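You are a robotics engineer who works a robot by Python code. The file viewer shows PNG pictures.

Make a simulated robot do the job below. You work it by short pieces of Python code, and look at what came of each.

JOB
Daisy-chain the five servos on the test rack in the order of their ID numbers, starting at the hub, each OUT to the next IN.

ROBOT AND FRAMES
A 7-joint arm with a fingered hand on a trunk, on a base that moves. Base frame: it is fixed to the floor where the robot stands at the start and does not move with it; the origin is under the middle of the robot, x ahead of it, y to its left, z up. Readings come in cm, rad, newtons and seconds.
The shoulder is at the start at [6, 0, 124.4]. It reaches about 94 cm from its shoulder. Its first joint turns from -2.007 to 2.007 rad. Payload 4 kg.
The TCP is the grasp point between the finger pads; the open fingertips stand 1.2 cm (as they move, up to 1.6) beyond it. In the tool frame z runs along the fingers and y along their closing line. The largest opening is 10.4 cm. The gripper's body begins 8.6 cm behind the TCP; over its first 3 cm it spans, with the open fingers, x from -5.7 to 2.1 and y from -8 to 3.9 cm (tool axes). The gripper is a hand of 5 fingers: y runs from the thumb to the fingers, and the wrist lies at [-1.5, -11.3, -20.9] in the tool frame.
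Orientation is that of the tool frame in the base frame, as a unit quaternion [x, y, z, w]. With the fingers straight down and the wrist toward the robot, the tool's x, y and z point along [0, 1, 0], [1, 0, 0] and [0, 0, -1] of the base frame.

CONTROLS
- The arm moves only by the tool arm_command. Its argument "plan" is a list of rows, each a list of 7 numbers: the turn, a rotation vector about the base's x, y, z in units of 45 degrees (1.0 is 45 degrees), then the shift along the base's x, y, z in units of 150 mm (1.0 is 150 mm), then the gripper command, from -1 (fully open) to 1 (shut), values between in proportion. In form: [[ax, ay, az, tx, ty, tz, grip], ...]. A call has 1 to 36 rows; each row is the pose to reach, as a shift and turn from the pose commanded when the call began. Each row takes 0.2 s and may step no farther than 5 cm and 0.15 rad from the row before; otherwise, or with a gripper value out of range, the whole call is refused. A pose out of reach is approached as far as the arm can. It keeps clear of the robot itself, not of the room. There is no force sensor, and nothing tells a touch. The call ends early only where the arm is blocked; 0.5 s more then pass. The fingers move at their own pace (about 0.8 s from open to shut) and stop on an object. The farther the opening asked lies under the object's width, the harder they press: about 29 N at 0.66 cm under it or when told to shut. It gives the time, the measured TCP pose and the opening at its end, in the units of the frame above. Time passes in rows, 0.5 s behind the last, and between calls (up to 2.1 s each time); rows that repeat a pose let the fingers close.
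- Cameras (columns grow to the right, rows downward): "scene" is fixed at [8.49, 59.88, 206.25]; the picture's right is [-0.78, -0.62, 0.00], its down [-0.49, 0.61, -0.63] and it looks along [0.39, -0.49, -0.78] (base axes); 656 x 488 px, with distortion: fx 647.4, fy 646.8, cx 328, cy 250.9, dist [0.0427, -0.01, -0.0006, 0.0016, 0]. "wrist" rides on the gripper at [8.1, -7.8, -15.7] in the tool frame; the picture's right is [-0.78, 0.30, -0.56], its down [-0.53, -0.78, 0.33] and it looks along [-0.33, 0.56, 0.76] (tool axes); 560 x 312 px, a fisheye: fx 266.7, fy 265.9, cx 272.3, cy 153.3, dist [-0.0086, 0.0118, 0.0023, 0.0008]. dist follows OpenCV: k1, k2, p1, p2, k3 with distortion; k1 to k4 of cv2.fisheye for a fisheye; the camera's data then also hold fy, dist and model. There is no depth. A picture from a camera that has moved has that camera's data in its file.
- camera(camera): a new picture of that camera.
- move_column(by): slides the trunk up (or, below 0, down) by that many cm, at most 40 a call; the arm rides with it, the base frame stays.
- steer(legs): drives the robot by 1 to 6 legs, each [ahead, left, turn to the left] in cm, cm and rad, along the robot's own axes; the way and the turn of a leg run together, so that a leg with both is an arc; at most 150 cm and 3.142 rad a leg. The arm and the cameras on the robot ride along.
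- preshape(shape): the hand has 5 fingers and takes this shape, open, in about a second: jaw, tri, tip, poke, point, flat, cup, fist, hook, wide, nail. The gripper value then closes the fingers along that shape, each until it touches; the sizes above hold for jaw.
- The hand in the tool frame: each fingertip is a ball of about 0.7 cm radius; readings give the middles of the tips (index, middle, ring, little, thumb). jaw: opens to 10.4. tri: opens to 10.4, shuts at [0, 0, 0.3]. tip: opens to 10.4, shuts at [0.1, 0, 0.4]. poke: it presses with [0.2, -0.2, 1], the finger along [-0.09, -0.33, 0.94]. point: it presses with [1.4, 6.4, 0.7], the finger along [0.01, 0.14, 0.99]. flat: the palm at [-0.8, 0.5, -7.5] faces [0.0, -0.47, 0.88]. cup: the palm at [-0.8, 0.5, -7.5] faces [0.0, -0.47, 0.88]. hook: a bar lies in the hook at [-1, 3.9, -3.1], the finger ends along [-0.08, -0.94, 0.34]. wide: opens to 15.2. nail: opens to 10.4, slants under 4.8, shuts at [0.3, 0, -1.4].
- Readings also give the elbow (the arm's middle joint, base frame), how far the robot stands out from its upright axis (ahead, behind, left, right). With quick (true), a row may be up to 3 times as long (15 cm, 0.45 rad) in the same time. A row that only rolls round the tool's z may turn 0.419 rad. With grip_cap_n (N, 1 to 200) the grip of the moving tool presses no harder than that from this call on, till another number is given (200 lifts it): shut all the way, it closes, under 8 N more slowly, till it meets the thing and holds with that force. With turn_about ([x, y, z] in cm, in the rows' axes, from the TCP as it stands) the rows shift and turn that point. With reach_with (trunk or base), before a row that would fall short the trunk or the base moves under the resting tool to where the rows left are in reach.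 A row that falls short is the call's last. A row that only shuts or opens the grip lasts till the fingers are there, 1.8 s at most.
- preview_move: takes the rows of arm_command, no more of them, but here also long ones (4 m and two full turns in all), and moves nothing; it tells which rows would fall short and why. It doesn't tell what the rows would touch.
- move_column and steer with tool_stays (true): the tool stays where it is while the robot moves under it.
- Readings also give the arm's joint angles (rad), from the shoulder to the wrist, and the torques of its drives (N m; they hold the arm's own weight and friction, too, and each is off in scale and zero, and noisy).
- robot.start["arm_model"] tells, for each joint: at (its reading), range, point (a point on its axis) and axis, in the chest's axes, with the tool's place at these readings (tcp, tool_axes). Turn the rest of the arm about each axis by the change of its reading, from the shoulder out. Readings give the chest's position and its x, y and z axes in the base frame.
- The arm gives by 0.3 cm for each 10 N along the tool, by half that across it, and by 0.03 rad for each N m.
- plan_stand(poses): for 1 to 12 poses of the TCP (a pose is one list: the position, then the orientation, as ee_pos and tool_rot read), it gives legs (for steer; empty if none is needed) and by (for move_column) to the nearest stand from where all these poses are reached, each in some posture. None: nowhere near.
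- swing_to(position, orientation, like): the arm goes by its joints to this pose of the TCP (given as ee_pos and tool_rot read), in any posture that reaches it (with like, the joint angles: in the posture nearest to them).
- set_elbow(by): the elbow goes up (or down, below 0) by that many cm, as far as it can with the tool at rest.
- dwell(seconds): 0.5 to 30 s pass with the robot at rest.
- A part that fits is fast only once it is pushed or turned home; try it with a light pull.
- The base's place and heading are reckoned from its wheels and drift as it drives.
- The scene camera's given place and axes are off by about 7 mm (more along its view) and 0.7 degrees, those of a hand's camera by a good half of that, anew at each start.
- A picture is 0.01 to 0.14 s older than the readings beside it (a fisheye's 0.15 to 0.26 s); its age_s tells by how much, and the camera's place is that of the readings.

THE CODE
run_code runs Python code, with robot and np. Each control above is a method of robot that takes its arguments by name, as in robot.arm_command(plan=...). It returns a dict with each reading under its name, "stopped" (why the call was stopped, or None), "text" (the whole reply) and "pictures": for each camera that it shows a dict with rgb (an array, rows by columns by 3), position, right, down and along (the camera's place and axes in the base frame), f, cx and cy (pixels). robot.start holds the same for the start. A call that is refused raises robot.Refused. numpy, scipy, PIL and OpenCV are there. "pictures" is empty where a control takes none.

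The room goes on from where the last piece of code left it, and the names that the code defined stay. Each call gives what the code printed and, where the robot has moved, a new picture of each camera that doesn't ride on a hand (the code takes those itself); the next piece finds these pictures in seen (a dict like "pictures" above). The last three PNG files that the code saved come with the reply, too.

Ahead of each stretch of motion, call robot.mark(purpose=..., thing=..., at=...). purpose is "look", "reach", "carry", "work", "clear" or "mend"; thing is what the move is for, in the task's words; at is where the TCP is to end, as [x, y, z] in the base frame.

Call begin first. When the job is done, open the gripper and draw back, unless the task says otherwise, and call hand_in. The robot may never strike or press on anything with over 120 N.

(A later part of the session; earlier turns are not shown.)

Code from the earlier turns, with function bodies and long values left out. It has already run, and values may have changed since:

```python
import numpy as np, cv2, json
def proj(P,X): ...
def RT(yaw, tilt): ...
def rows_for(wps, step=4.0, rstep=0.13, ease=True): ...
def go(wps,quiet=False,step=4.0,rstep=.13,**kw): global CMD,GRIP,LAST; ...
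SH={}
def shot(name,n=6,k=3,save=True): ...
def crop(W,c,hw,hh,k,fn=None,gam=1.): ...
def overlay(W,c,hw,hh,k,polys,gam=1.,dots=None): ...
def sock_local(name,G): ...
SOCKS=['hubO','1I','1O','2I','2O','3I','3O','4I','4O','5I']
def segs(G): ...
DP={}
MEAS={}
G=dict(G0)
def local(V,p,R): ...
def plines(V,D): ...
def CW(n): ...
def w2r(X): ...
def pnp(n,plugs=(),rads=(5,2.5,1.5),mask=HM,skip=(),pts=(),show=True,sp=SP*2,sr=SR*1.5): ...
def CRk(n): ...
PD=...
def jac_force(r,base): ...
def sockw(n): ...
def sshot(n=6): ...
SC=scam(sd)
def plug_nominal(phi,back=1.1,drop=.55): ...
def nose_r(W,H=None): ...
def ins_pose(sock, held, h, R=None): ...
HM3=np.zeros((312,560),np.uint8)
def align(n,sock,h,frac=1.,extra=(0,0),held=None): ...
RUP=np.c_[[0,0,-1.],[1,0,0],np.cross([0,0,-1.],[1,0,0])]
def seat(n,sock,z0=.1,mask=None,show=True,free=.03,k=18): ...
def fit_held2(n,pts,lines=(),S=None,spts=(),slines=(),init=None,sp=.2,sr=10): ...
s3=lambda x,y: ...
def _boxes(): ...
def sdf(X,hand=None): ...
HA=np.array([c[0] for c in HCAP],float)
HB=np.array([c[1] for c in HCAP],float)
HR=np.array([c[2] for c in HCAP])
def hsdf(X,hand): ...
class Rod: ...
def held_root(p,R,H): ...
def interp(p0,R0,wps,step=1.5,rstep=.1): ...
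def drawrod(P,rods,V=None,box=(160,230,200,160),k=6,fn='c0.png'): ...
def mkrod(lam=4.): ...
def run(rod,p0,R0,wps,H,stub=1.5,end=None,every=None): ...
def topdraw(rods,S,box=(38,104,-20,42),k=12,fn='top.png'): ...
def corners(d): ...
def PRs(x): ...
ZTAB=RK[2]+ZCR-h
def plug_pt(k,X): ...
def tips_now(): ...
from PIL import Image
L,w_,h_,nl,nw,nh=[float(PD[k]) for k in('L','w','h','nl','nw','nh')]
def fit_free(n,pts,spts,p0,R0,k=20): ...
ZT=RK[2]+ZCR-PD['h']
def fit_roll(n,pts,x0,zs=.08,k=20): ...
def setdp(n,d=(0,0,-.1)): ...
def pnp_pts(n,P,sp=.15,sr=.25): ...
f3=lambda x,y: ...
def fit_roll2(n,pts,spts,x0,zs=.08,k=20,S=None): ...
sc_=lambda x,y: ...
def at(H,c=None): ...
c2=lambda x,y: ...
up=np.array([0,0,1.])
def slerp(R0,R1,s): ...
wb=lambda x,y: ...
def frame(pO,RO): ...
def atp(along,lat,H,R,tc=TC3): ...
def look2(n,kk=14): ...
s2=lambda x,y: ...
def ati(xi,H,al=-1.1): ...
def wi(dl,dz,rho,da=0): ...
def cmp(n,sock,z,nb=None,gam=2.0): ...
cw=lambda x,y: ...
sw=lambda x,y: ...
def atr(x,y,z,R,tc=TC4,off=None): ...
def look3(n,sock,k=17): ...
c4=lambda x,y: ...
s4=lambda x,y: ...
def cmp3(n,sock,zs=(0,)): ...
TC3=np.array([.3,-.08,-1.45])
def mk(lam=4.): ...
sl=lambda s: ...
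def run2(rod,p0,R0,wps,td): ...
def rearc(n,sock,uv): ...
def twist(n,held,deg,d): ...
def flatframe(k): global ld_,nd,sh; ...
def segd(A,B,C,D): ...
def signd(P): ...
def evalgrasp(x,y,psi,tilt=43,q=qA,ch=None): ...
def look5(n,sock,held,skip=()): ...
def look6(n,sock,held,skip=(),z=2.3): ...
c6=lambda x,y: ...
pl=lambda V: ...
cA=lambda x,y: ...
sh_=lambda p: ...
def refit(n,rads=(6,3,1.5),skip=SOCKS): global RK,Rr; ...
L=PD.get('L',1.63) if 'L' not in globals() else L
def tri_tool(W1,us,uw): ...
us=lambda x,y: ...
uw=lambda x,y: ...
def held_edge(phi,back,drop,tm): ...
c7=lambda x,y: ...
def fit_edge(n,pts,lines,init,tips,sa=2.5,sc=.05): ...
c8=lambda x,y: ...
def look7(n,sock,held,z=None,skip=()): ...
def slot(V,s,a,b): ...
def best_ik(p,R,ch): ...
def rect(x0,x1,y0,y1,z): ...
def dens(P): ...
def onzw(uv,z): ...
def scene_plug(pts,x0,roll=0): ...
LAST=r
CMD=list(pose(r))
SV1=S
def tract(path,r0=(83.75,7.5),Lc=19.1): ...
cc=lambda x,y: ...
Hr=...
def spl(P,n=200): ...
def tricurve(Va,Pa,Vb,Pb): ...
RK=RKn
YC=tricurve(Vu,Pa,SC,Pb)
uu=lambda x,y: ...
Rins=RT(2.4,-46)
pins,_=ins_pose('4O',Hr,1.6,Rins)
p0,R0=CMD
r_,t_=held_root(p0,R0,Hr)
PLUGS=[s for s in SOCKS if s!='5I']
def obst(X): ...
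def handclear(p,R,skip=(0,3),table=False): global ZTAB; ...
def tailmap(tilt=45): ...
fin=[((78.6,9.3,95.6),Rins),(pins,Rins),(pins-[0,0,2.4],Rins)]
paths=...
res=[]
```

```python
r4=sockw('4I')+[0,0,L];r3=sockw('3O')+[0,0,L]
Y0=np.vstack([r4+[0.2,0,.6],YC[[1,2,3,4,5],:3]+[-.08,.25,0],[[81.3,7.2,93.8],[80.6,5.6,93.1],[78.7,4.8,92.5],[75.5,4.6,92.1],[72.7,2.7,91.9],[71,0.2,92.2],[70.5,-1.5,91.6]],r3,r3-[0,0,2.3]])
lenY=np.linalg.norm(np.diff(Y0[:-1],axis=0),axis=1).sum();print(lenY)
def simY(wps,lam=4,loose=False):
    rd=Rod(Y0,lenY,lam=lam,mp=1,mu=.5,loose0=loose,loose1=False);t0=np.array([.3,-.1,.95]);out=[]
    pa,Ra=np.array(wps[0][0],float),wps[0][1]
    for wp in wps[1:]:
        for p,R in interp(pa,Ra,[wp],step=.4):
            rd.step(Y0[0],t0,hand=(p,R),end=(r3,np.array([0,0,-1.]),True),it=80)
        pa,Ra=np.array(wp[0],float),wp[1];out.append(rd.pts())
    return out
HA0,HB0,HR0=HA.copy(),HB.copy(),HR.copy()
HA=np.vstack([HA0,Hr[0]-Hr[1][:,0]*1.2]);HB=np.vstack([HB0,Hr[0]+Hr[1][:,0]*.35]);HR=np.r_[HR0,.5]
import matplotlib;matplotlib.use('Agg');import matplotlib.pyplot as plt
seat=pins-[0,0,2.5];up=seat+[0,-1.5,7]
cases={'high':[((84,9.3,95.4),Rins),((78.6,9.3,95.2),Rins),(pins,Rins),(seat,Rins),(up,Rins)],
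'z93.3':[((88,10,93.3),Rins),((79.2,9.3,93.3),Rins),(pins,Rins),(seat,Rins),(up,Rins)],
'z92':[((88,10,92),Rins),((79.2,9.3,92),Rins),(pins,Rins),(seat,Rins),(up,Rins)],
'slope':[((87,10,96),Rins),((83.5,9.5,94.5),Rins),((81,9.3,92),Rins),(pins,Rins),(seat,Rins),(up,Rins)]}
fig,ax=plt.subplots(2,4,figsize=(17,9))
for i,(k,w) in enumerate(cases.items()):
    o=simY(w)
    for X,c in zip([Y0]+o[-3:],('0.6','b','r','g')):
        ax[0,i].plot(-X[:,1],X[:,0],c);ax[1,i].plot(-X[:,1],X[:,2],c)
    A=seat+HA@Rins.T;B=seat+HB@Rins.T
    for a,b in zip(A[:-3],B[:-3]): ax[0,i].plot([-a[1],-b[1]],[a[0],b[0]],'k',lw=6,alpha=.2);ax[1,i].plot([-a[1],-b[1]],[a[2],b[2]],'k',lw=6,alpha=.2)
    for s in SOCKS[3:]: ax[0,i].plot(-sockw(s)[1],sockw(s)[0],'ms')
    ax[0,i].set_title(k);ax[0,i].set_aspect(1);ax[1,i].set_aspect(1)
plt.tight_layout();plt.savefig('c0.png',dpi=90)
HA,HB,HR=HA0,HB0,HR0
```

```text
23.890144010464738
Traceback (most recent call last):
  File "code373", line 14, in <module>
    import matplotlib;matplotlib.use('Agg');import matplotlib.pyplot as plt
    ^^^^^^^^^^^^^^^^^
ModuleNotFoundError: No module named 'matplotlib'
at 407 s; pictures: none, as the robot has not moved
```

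```python
seat=pins-[0,0,2.5];up=seat+[0,-1.5,7]
cases={'high':[((84,9.3,95.4),Rins),((78.6,9.3,95.2),Rins),(pins,Rins),(seat,Rins),(up,Rins)],
'z93.3':[((88,10,93.3),Rins),((79.2,9.3,93.3),Rins),(pins,Rins),(seat,Rins),(up,Rins)],
'z92':[((88,10,92),Rins),((79.2,9.3,92),Rins),(pins,Rins),(seat,Rins),(up,Rins)],
'slope':[((87,10,96),Rins),((83.5,9.5,94.5),Rins),((81,9.3,92),Rins),(pins,Rins),(seat,Rins),(up,Rins)]}
def panel(o,title):
    k=20;im=np.full((400+320,400,3),255,np.uint8)
    T=lambda X:np.c_[(16-X[:,1])*k,(87-X[:,0])*k].astype(np.int32);Sd=lambda X:np.c_[(16-X[:,1])*k,400+(102-X[:,2])*k].astype(np.int32)
    A=seat+HA@Rins.T;B=seat+HB@Rins.T
    for a,b,r in list(zip(A,B,HR))[:15]:
        for f in(T,Sd): cv2.polylines(im,[f(np.array([a,b]))],False,(225,225,225),int(2*r*k*.6))
    for s in SOCKS[3:]:
        c=sockw(s);cv2.rectangle(im,tuple(T(np.array([c+[.6,.37,0]]))[0].tolist()),tuple(T(np.array([c-[.6,.37,0]]))[0].tolist()),(255,0,255),1)
    cv2.line(im,(0,int(400+(102-88.7)*k)),(400,int(400+(102-88.7)*k)),(0,0,0))
    for X,c in zip([Y0]+o[-3:],((120,120,120),(0,0,255),(255,0,0),(0,160,0))):
        for f in(T,Sd): cv2.polylines(im,[f(X)],False,c,2,cv2.LINE_AA)
    cv2.putText(im,title,(5,18),0,.6,(0,0,0));return im
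Image.fromarray(np.hstack([panel(simY(w),k) for k,w in cases.items()])).save('c0.png')
HA,HB,HR=HA0,HB0,HR0
```

```text
at 407 s; pictures: c0.png
```

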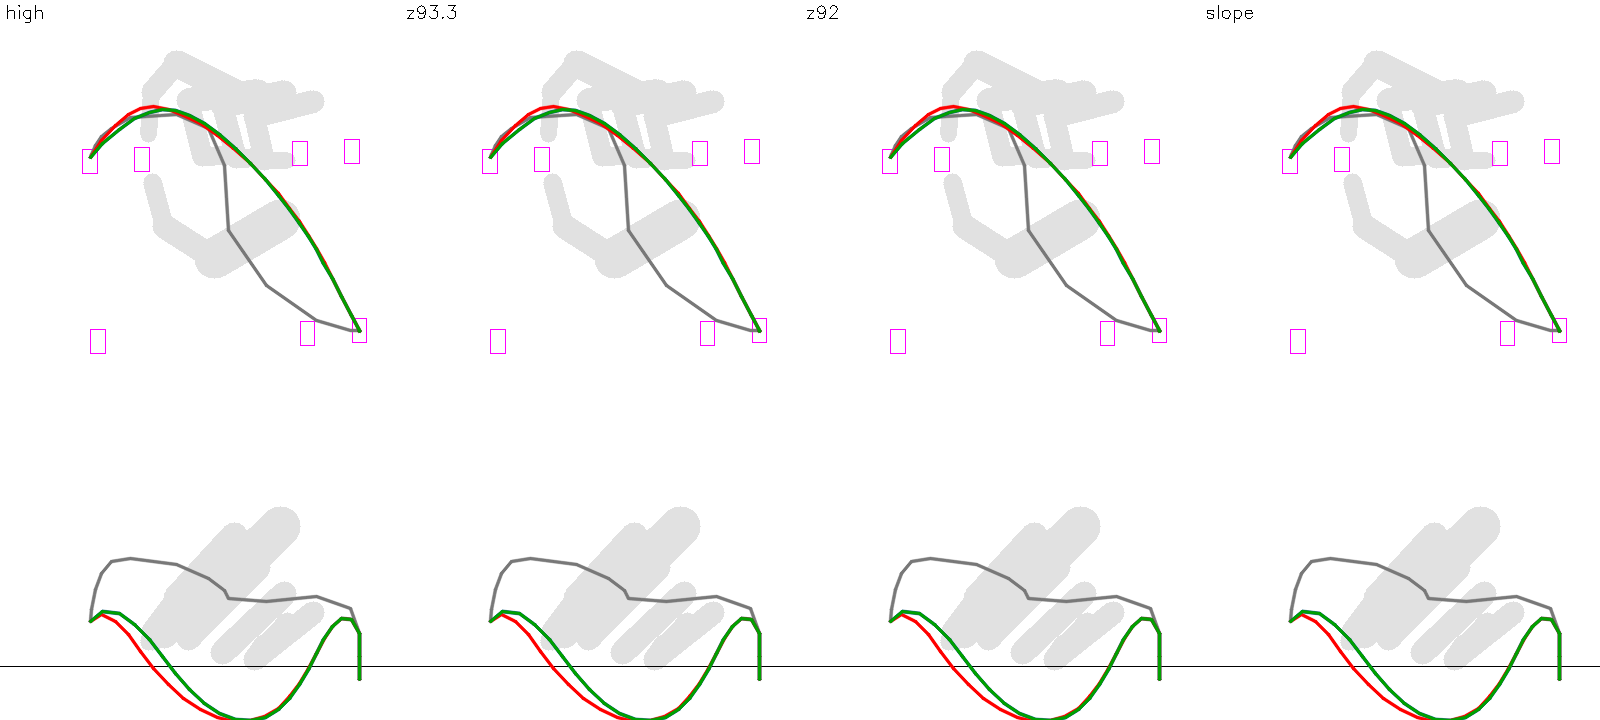

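```python
fin=[((80.3,8.7,95.0),RT(0,-3)),((79.6,9.1,92.6),RT(2,-32)),(pins,Rins),(pins-[0,0,2.4],Rins)]
paths={'d':[((89.5,10,92),RT(-12,28)),((86,8,95),RT(-5,10))]+fin,
'e':[((90,9,91),RT(-12,30)),((87.5,5.5,95),RT(-5,10))]+fin,
'f':[((88.5,12,92),RT(-12,28)),((85,9.5,95),RT(-5,10))]+fin}
res=[]
for k,w in paths.items():
    for lam,loose in((3,True),(5,True),(8,True),(5,False)):
        rd=Rod([r_+1.0*t_,(91.2,25,85.3),(93.43,35.0,85.43),(93.4,37.4,85.43)],18.1,lam=lam,mp=8 if lam<6 else 14,mu=.8,loose0=(lam==8),loose1=loose)
        print(k,lam,loose,end=' ');rd2,sn=run(rd,p0,R0,w,Hr,stub=1.0);res.append(rd2.pts())
        print('    ',[(np.round(X[-3],1).tolist(),int(np.degrees(np.arctan2(*(X[-1]-X[-3])[[1,0]])))) for X in sn[1:]])
for t in(-46,-42):
    R=RT(2.4,t);d=handclear(ins_pose('4O',plug_nominal(90+t,1.3,.4),-.8,R)[0],R,skip=(0,3));print(t,d)
```

```text
d 3 True tail [87.94 20.09 85.39] psi 49.0
     [([90.2, 22.5, 85.4], 70), ([88.1, 20.3, 85.4], 49), ([88.0, 20.1, 85.4], 49), ([87.9, 20.1, 85.4], 49), ([87.9, 20.1, 85.4], 49)]
d 5 True tail [87.34 20.43 85.38] psi 43.0
     [([90.1, 22.8, 85.4], 68), ([87.5, 20.5, 85.4], 44), ([87.4, 20.4, 85.4], 43), ([87.3, 20.4, 85.4], 43), ([87.3, 20.4, 85.4], 42)]
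d 8 True tail [88.56 21.15 85.38] psi 49.0
     [([90.4, 23.1, 85.4], 71), ([88.5, 20.9, 85.4], 53), ([88.5, 20.8, 85.4], 53), ([88.5, 20.9, 85.4], 53), ([88.6, 21.2, 85.4], 49)]
d 5 False tail [87.24 20.87 85.38] psi 43.0
     [([90.2, 23.1, 85.9], 68), ([87.6, 21.1, 86.1], 45), ([87.4, 20.9, 85.9], 46), ([87.4, 20.7, 85.6], 50), ([87.2, 20.9, 85.4], 42)]
e 3 True tail [88.73 19.37 85.39] psi 45.0
     [([90.5, 20.4, 85.4], 76), ([88.9, 19.5, 85.4], 46), ([88.7, 19.4, 85.4], 44), ([88.7, 19.4, 85.4], 44), ([88.7, 19.4, 85.4], 44)]
e 5 True tail [88.15 19.7  85.38] psi 37.0
     [([90.5, 20.6, 85.4], 74), ([88.3, 19.8, 85.4], 38), ([88.2, 19.7, 85.4], 37), ([88.1, 19.7, 85.4], 36), ([88.2, 19.7, 85.4], 36)]
e 8 True tail [89.38 20.46 85.38] psi 49.0
     [([90.6, 21.0, 85.4], 76), ([89.3, 20.2, 85.4], 51), ([89.2, 20.2, 85.4], 50), ([89.2, 20.2, 85.4], 50), ([89.4, 20.5, 85.4], 48)]
e 5 False tail [87.99 20.23 85.38] psi 38.0
     [([90.5, 20.9, 85.9], 74), ([88.3, 20.4, 86.1], 40), ([88.1, 20.2, 85.8], 41), ([88.2, 20.0, 85.6], 46), ([88.0, 20.2, 85.4], 37)]
f 3 True tail [87.31 20.57 85.39] psi 53.0
     [([89.8, 23.8, 85.4], 67), ([87.5, 20.8, 85.4], 53), ([87.3, 20.6, 85.4], 52), ([87.3, 20.6, 85.4], 52), ([87.3, 20.6, 85.4], 52)]
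f 5 True tail [86.69 20.93 85.38] psi 47.0
     [([89.6, 24.1, 85.4], 65), ([86.8, 21.0, 85.4], 48), ([86.7, 20.9, 85.4], 47), ([86.7, 20.9, 85.4], 47), ([86.7, 20.9, 85.4], 47)]
f 8 True tail [87.94 21.62 85.38] psi 50.0
     [([90.1, 24.4, 85.4], 68), ([87.9, 21.3, 85.4], 55), ([87.9, 21.3, 85.4], 55), ([87.9, 21.3, 85.4], 55), ([87.9, 21.6, 85.4], 50)]
f 5 False tail [86.64 21.31 85.38] psi 47.0
     [([89.7, 24.4, 85.9], 65), ([87.0, 21.5, 86.1], 49), ([86.8, 21.3, 85.9], 50), ([86.8, 21.1, 85.6], 53), ([86.6, 21.3, 85.4], 46)]
-46 [ 9.    1.65  3.5   9.    1.12  3.33  1.93  1.45  1.38  1.16  1.73  1.66 -0.02  0.44  0.26  4.15  1.97  0.67  3.46 13.63]
-42 [ 9.    1.65  3.49  9.    1.14  3.4   1.9   1.54  1.46  1.5   1.92  1.88  0.34  0.6   0.53  4.59  2.41  1.1   4.12 14.12]
at 407 s; pictures: none, as the robot has not moved
```

```python
wR=[((90,9,91),RT(-12,30),None,2.2),((87.5,5.5,95),RT(-5,10),None,2.0),((80.3,8.7,95.1),RT(0,-3),None,1.8),((79.6,9.1,92.7),RT(2,-32),None,1.2),(pins,Rins,None,.8)]
rows,_,_,_=rows_for(wR,rstep=.11);t=robot.preview_move(plan=rows)['text'].split('fingertips')[0];print(len(rows),t)
if t.startswith('every row'):
    robot.mark(purpose='carry',thing='last red lead plug to ID 4 OUT',at=[float(x) for x in pins])
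    go(wR,rstep=.11,grip_cap_n=6)
    W,S=look6('r1','4O',Hr,skip=['4I'])
    crop(W,(280,156),280,156,2,'w.png')
```

```text
21 every row is in reach

t 411.5 n 21 pos [79.32  9.15 91.22] err [ 0.08 -0.16 -0.  ] roterr [ 0.06  0.03 -0.19] w 0.72 q [ 1.02  1.36  1.02  1.89  0.86 -0.01 -1.34] tips [0.44, 0.84, -1.26] [0.13, -1.46, -1.51] chest [24.36, 0.5, 116.79]
r1 edges 69 med 0.23 dp [-0.06  0.07  0.08] [-0.24 -0.08 -0.01] TCP [79.26  9.22 91.3 ] minus cmd [ 0.02 -0.08  0.08] [-0.18 -0.05 -0.19]
nose rel socket [ 0.02 -0.09  1.68] axis [ 0.01 -0.03 -1.  ] width [1.   0.01 0.01]
w.png origin 0 0 k 2
at 412 s; pictures: scene, c0.png, c1.png, w.png
```

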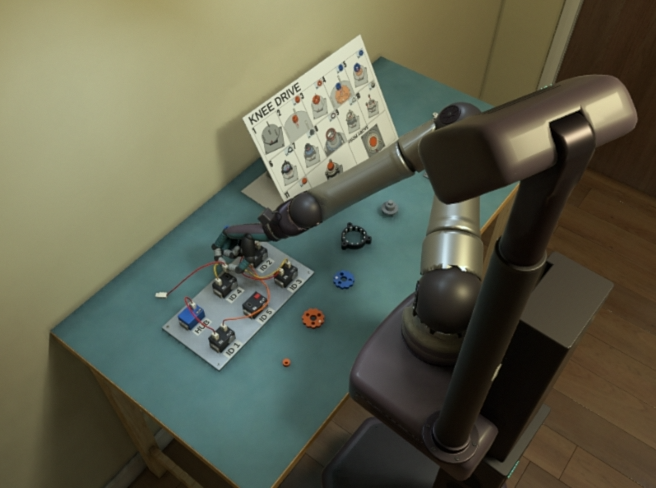

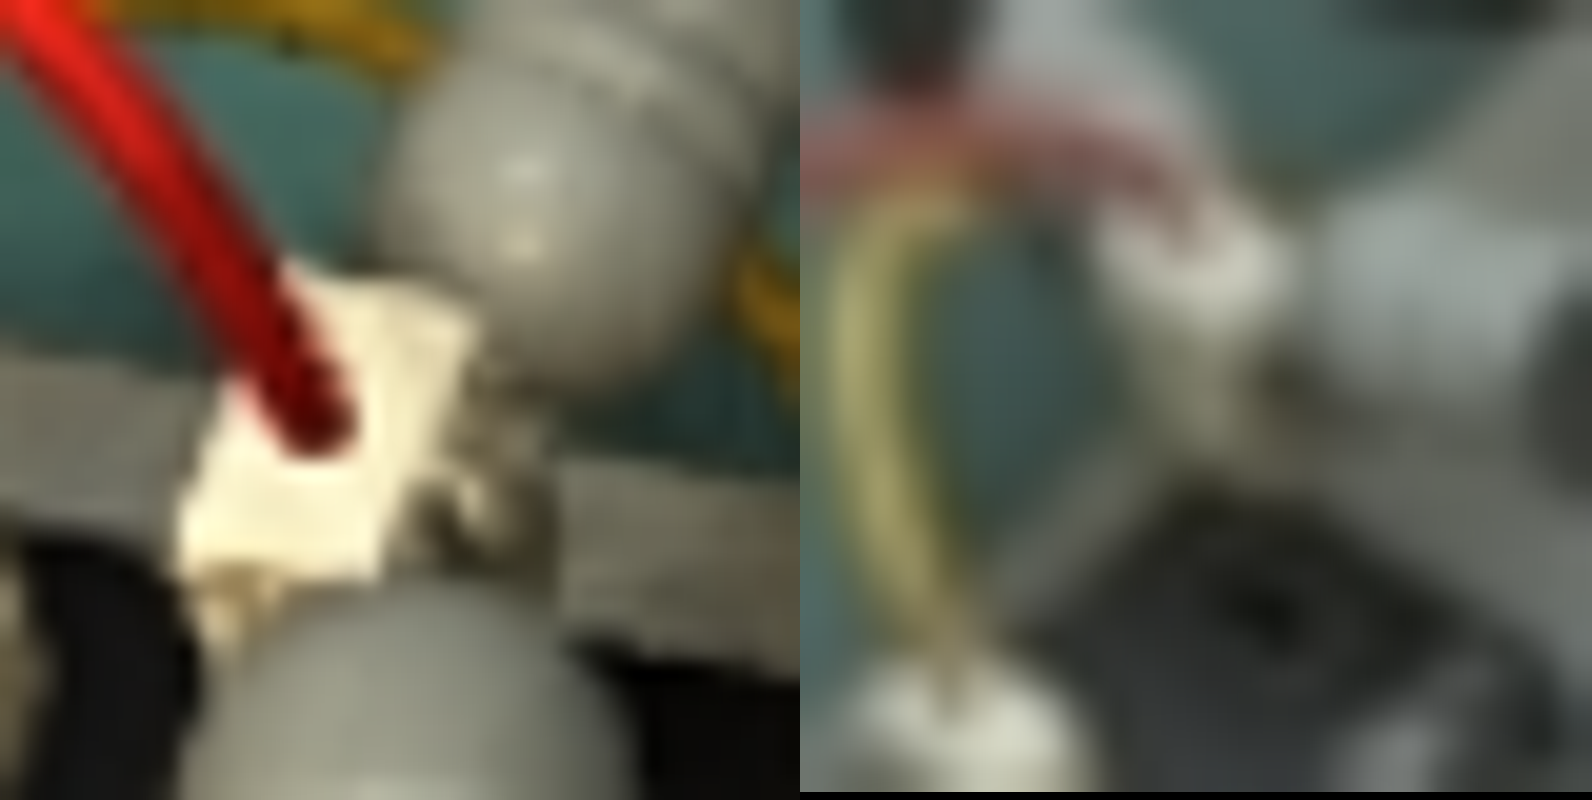

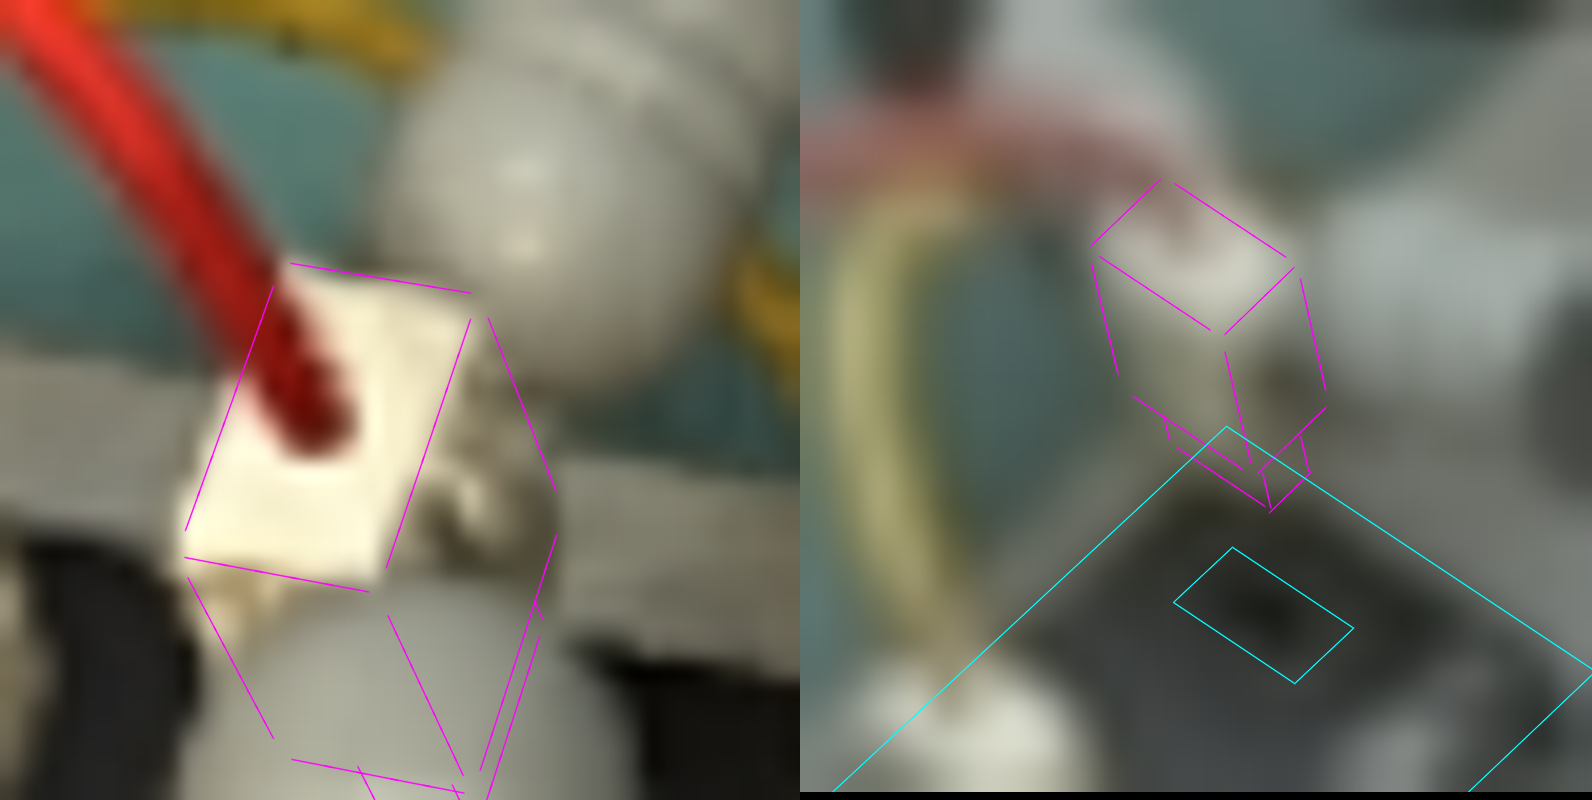

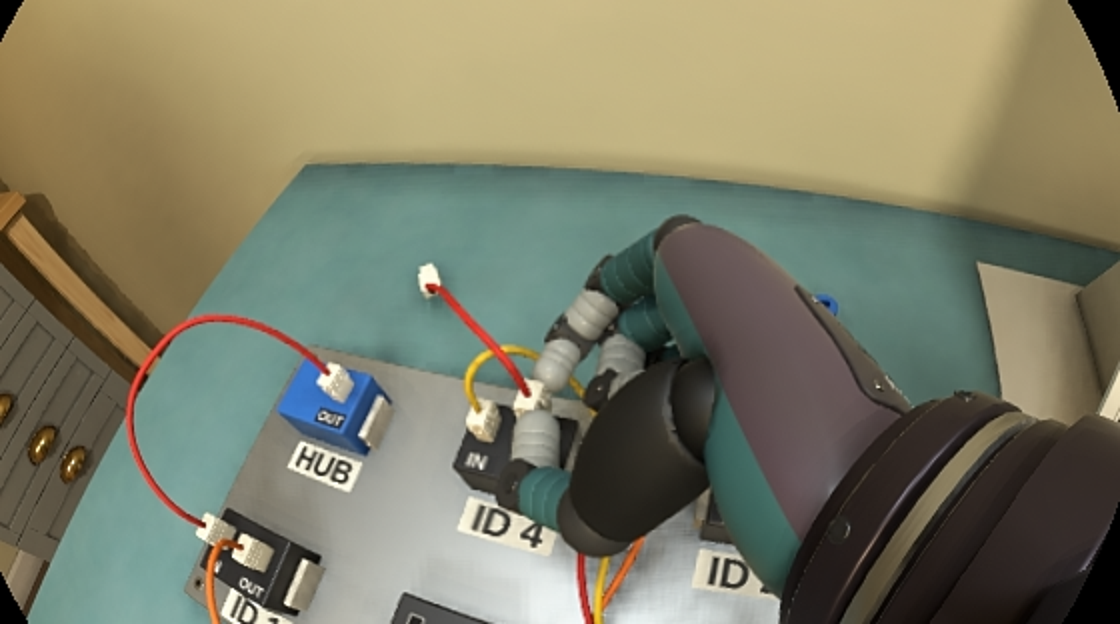

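```python
rk,dp=refit('r1',rads=(4,2,1.5));print(rk-RK)
DP.pop('r1');pnp('r1',mask=HM3,skip=SOCKS,show=False)
V=CRk('r1');ls=[(proj(V,np.linspace(a_,b_,12)),(0,255,255)) for a_,b_,t_,_,_ in segs(G)]
pl=sum([plines(local(V,sock_local(s,G),RUP),PD) for s in('4I','hubO','1I','1O')],[])
Image.fromarray(overlay(W,(200,240),115,72,7,ls+pl,gam=.8,dots=MEAS['r1'][1])).save('c0.png')
Hr1=fit_held2('r1',[((-L,w_,-h_),c6(282,262),.6),((-L,w_,h_),c6(482,312),.4),((-L,-w_,-h_),c6(172,558),.4),((-L,-w_,h_),c6(376,588),.5),((0,w_,h_),c6(565,520),.9)],lines=[((-L,-w_,-h_),(0,-w_,-h_),c6(212,660),.7)],S=S,spts=[((-L,0,0),s3(1195,255),.4),((nl,0,0),s3(1245,470),.8)],init=Hr)
print(nose_r(W,Hr1)[0]-sock_local('4O',G))
```

```text
edges 61 dRK [ 0.05 -0.08] -0.030841768773440588 dp [-0.    0.    0.03] [-0.09 -0.06  0.  ]
[ 0.05 -0.08  0.   -0.  ]
r1 edges 61 med 0.21 dp [-0.07  0.07  0.08] [-0.22 -0.12  0.01] TCP [79.25  9.22 91.3 ] minus cmd [ 0.02 -0.09  0.08] [-0.17 -0.1  -0.18]
res [ 0.3  0.4 -0.1 -1.   0.  -0.3 -0.3  1.  -0.5  0.5  0.5  0.   0.2  0.  -0.1]
rot(roll,pitch,yaw) [ 0.85  0.93 -1.58] sd [0.06 0.07 0.09] [1.49 1.97 1.79]
in rack: shoulder [ 4.44 -1.35  2.41] nose tip [ 4.43 -1.36  1.68] axis [-0.01 -0.01 -1.  ] width dir [ 1.   -0.01 -0.01]
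tips in plug [-1.4   1.14  0.24 -1.32 -1.16  0.65]
[-0.07 -0.06  1.68]
at 412 s; pictures: c0.png, c1.png
```

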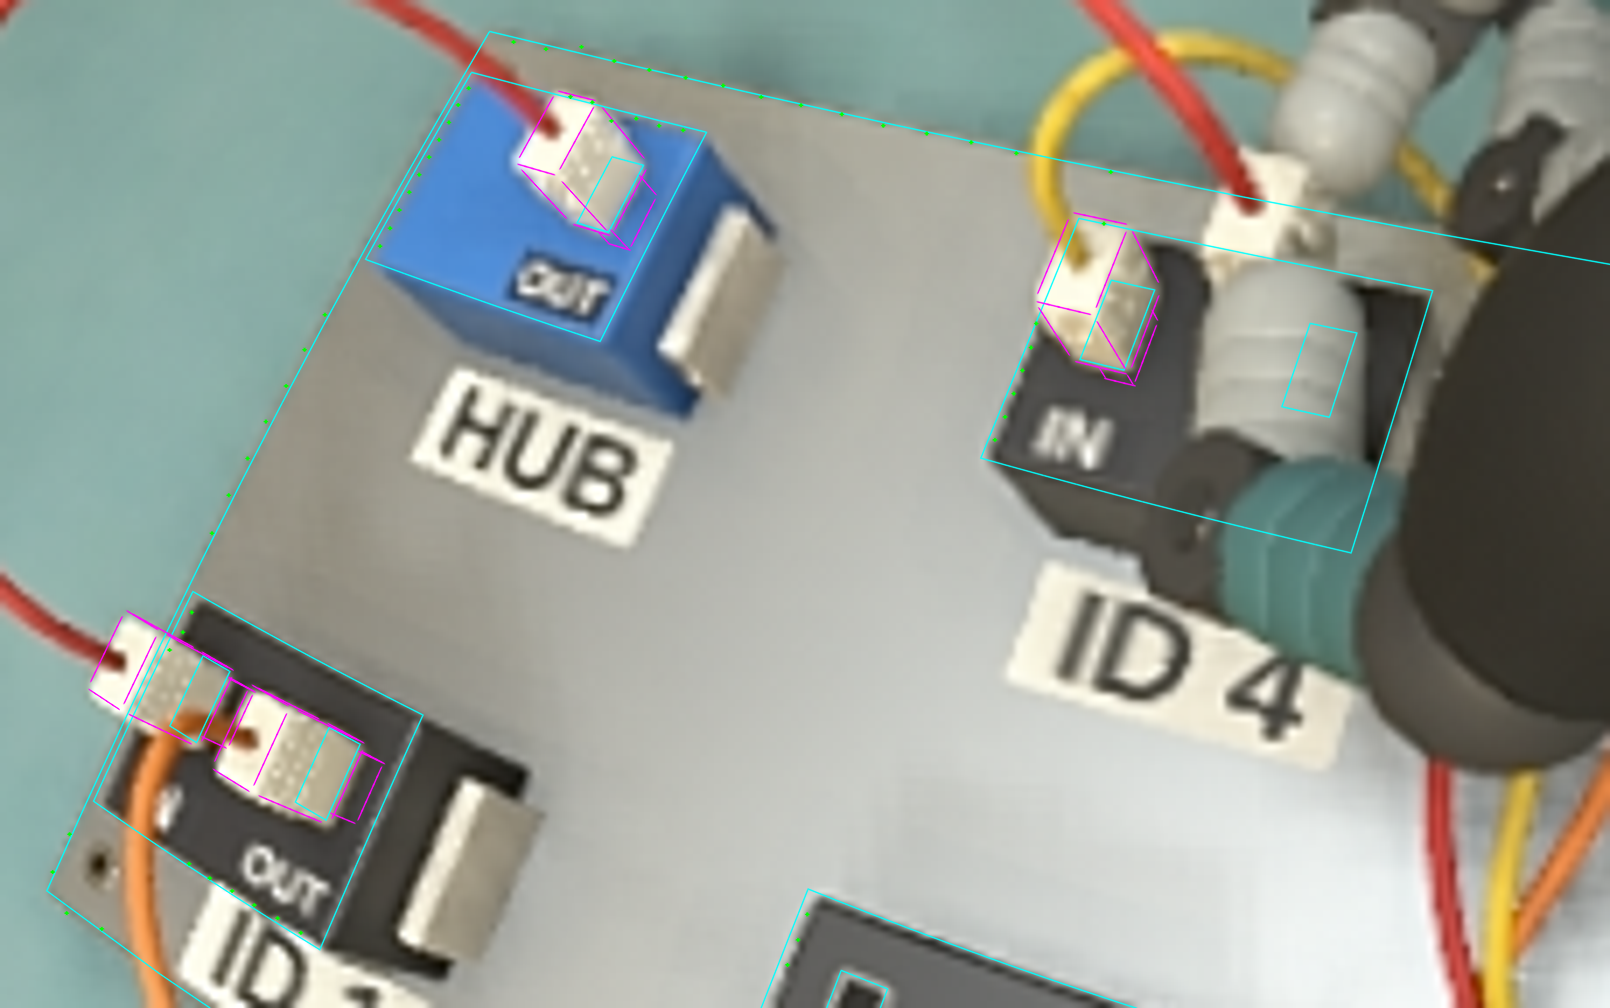

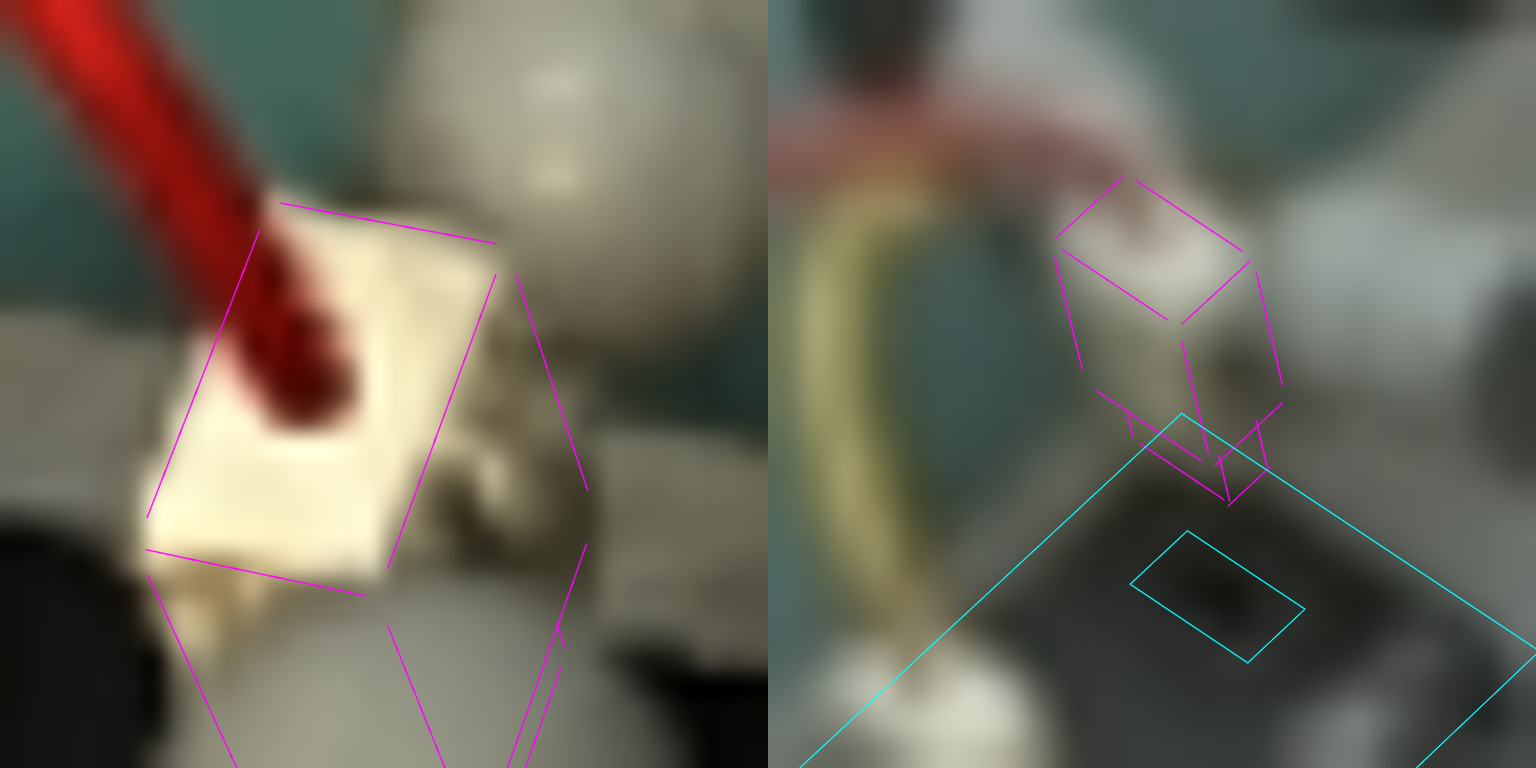

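```python
p,R=align('r1','4O',.25,.5,extra=(-.02,0))
robot.mark(purpose='work',thing='last red lead plug into ID 4 OUT',at=[float(x) for x in p-[0,0,1.0]])
go([(p+[0,0,.5],R,None,.5),(p,R,None,.25)],grip_cap_n=8)
TQ=np.array(LAST['joint torques'])
W,S=look6('r2','4O',Hr1,skip=SOCKS,z=1.6)
```

```text
turn [ 0.38 -0.34  0.27] nose shift [ 0.05  0.06 -1.43]
t 413.4 n 4 pos [79.37  9.29 89.81] err [ 0.1  -0.07  0.01] roterr [ 0.12  0.12 -0.04] w 0.63 q [ 1.01  1.42  1.01  1.87  0.83 -0.   -1.36] tips [0.44, 0.84, -1.26] [0.34, -1.52, -1.55] chest [24.36, 0.5, 116.79]
r2 edges 61 med 0.18 dp [-0.06  0.    0.09] [-0.18 -0.06 -0.06] TCP [79.31  9.29 89.9 ] minus cmd [ 0.04 -0.07  0.1 ] [-0.06  0.06 -0.11]
nose rel socket [-0.    0.02  0.27] axis [-0.01 -0.   -1.  ] width [ 1.   -0.   -0.01]
at 413 s; pictures: scene, c0.png, c1.png
```

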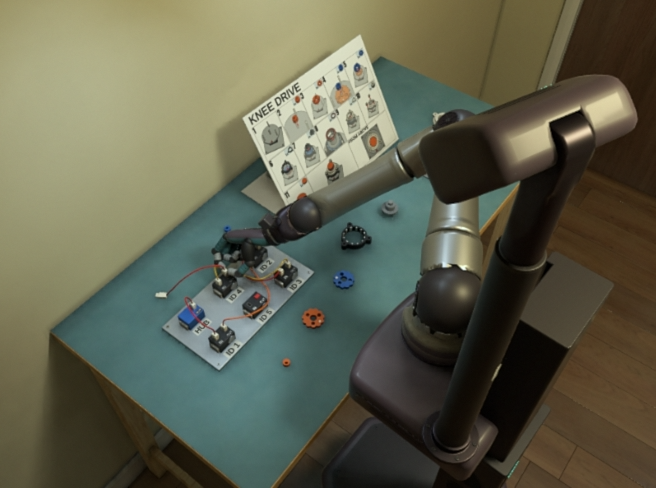

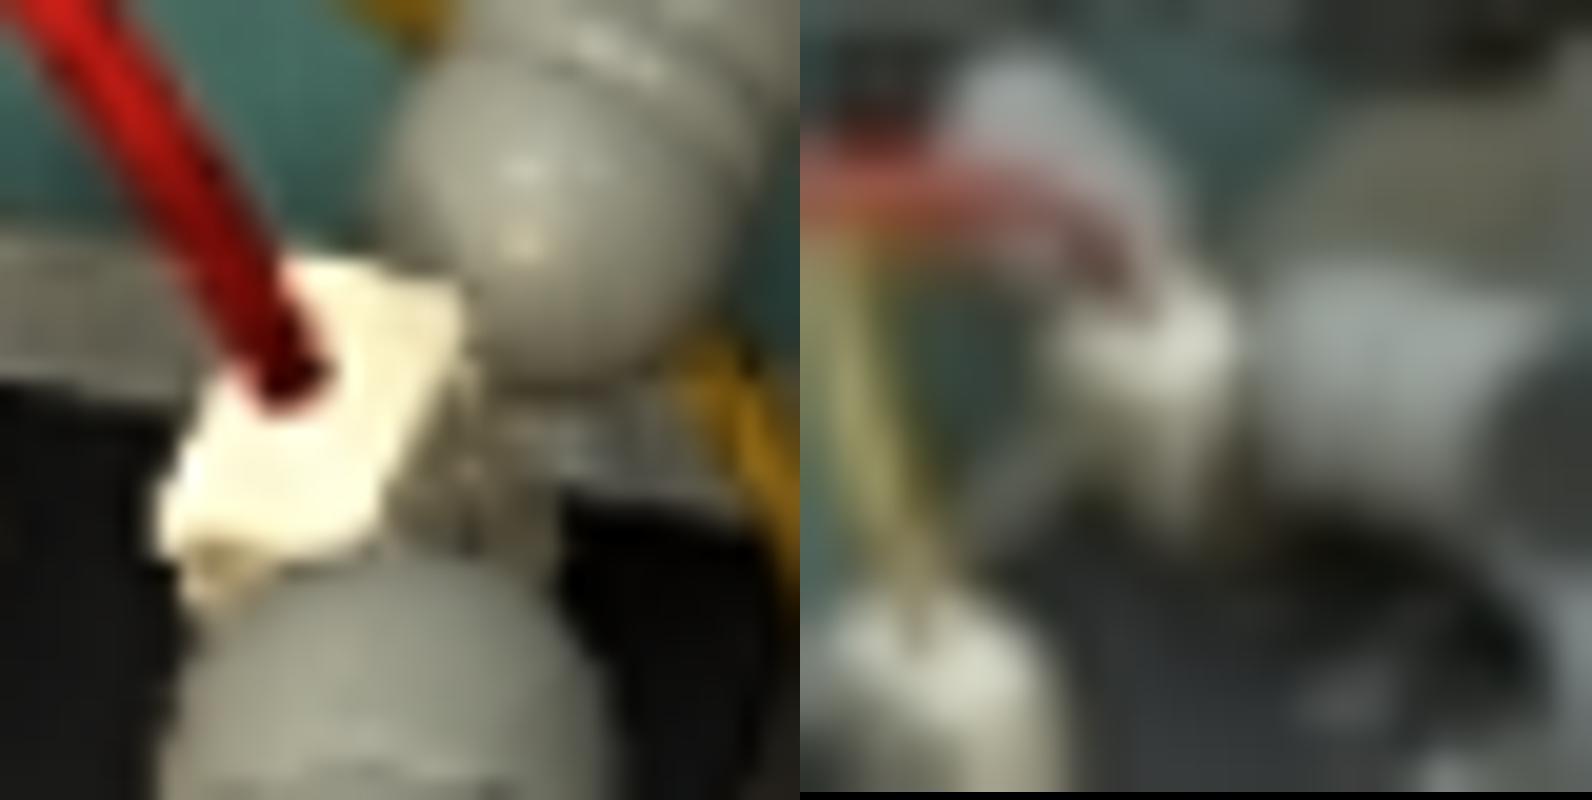

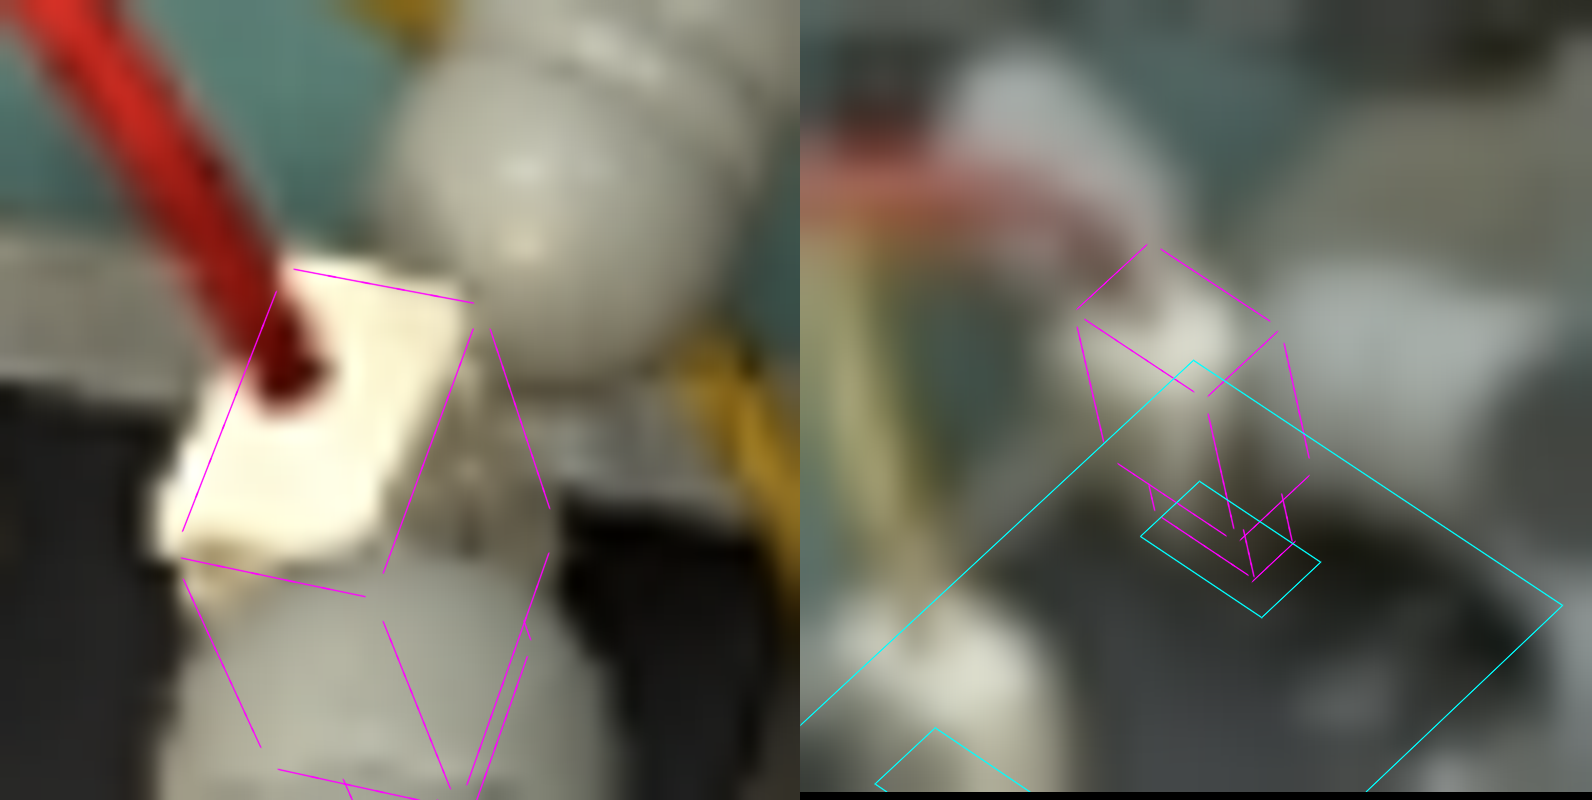

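```python
Hr2=fit_held2('r2',[((-L,w_,-h_),c6(275,250),.7),((-L,w_,h_),c6(470,292),.4),((-L,-w_,-h_),c6(150,545),.4),((-L,-w_,h_),c6(358,568),.6),((0,w_,h_),c6(565,510),.8)],lines=[((-L,-w_,-h_),(0,-w_,-h_),c6(195,625),.7)],S=S,spts=[((-L,0,0),s3(1155,320),.4),((0,-w_,-h_),s3(1205,545),.8)],init=Hr1)
print(nose_r(W,Hr2)[0]-sock_local('4O',G))
s0=sock_local('4I',G);Image.fromarray(overlay(S,W['so']+[8,18],14,14,28,plines(local(SC,s0,RUP),PD)+plines(local(SC,w2r(W['vp']+W['vR']@Hr2[0]),nose_r(W,Hr2)[1]),PD),gam=.7)).save('c0.png')
```

```text
res [-0.   0.1 -0.4 -0.4  0.6 -0.7 -0.5  1.2 -0.3  0.2  0.4  0.6  0.4  0.7 -0.1]
rot(roll,pitch,yaw) [ 1.44 -2.16  0.71] sd [0.06 0.07 0.09] [1.61 2.05 1.85]
in rack: shoulder [ 4.58 -1.25  0.98] nose tip [ 4.58 -1.29  0.25] axis [ 0.   -0.04 -1.  ] width dir [ 1.   -0.03  0.  ]
tips in plug [-1.39  1.09  0.29 -1.5  -1.26  0.65]
[0.08 0.01 0.25]
at 413 s; pictures: c1.png, c0.png
```

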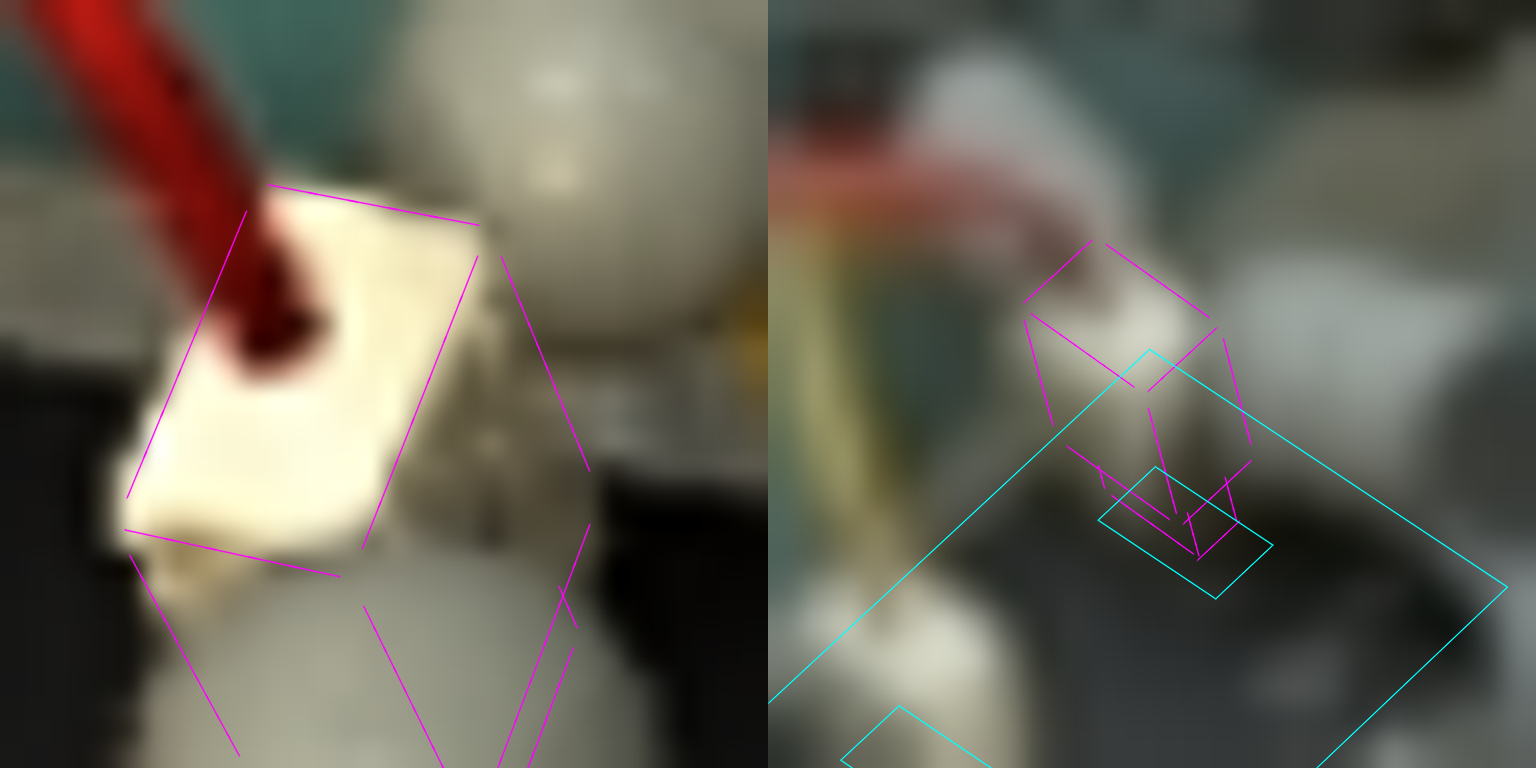

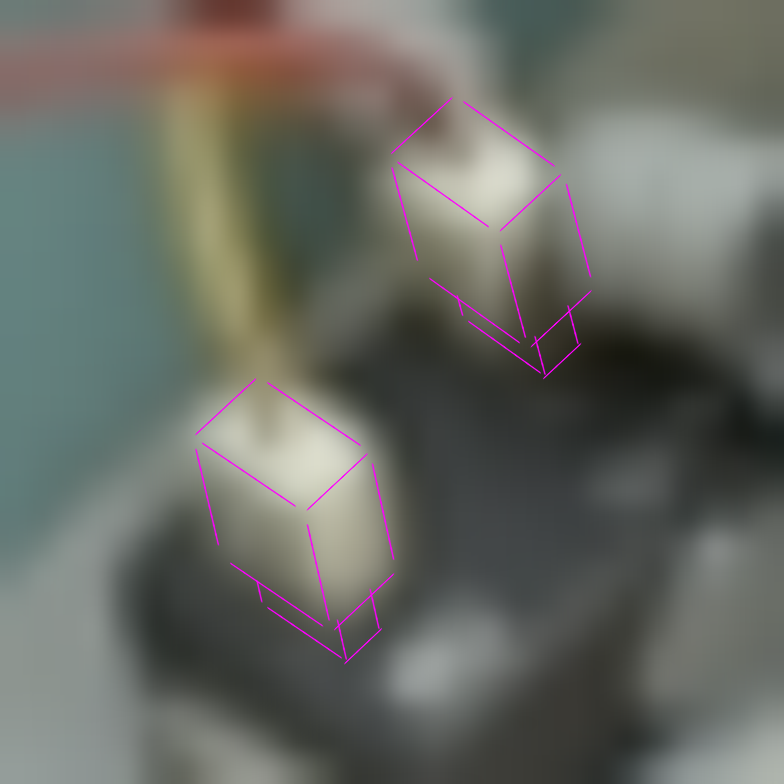

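```python
p0=CMD[0].copy()
go([(p0+[-.09,0,-.08],None,None)],grip_cap_n=8) if False else None
go([(p0+[-.09,0.0,-.06],None,None),(p0+[-.1,.06,-.62],None,None,.15)],grip_cap_n=8);print('F',jac_force(LAST,TQ))
W=shot('r3',n=8,save=False);pnp('r3',mask=HM3,skip=SOCKS,show=False,rads=(3,1.5));print(nose_r(W,Hr2)[0]-sock_local('4O',G))
W['S']=sshot(12);W['so']=SH['r2']['so'];cmp('r3','4O',.55)
```

```text
t 415.0 n 5 pos [79.19  9.32 89.41] err [ 0.02 -0.1   0.23] roterr [0.23 0.16 0.06] w 0.47 q [ 1.02  1.44  1.02  1.87  0.82 -0.01 -1.37] tips [0.44, 0.84, -1.26] [0.34, -1.37, -1.51] chest [24.24, 0.6, 116.88]
F [-0.53 -0.45  4.19]
r3 edges 62 med 0.15 dp [0.01 0.13 0.07] [-0.18 -0.09 -0.03] TCP [79.2   9.45 89.48] minus cmd [0.03 0.03 0.29] [0.05 0.08 0.04]
[-0.02  0.18 -0.17]
at 415 s; pictures: scene, c0.png, c1.png
```

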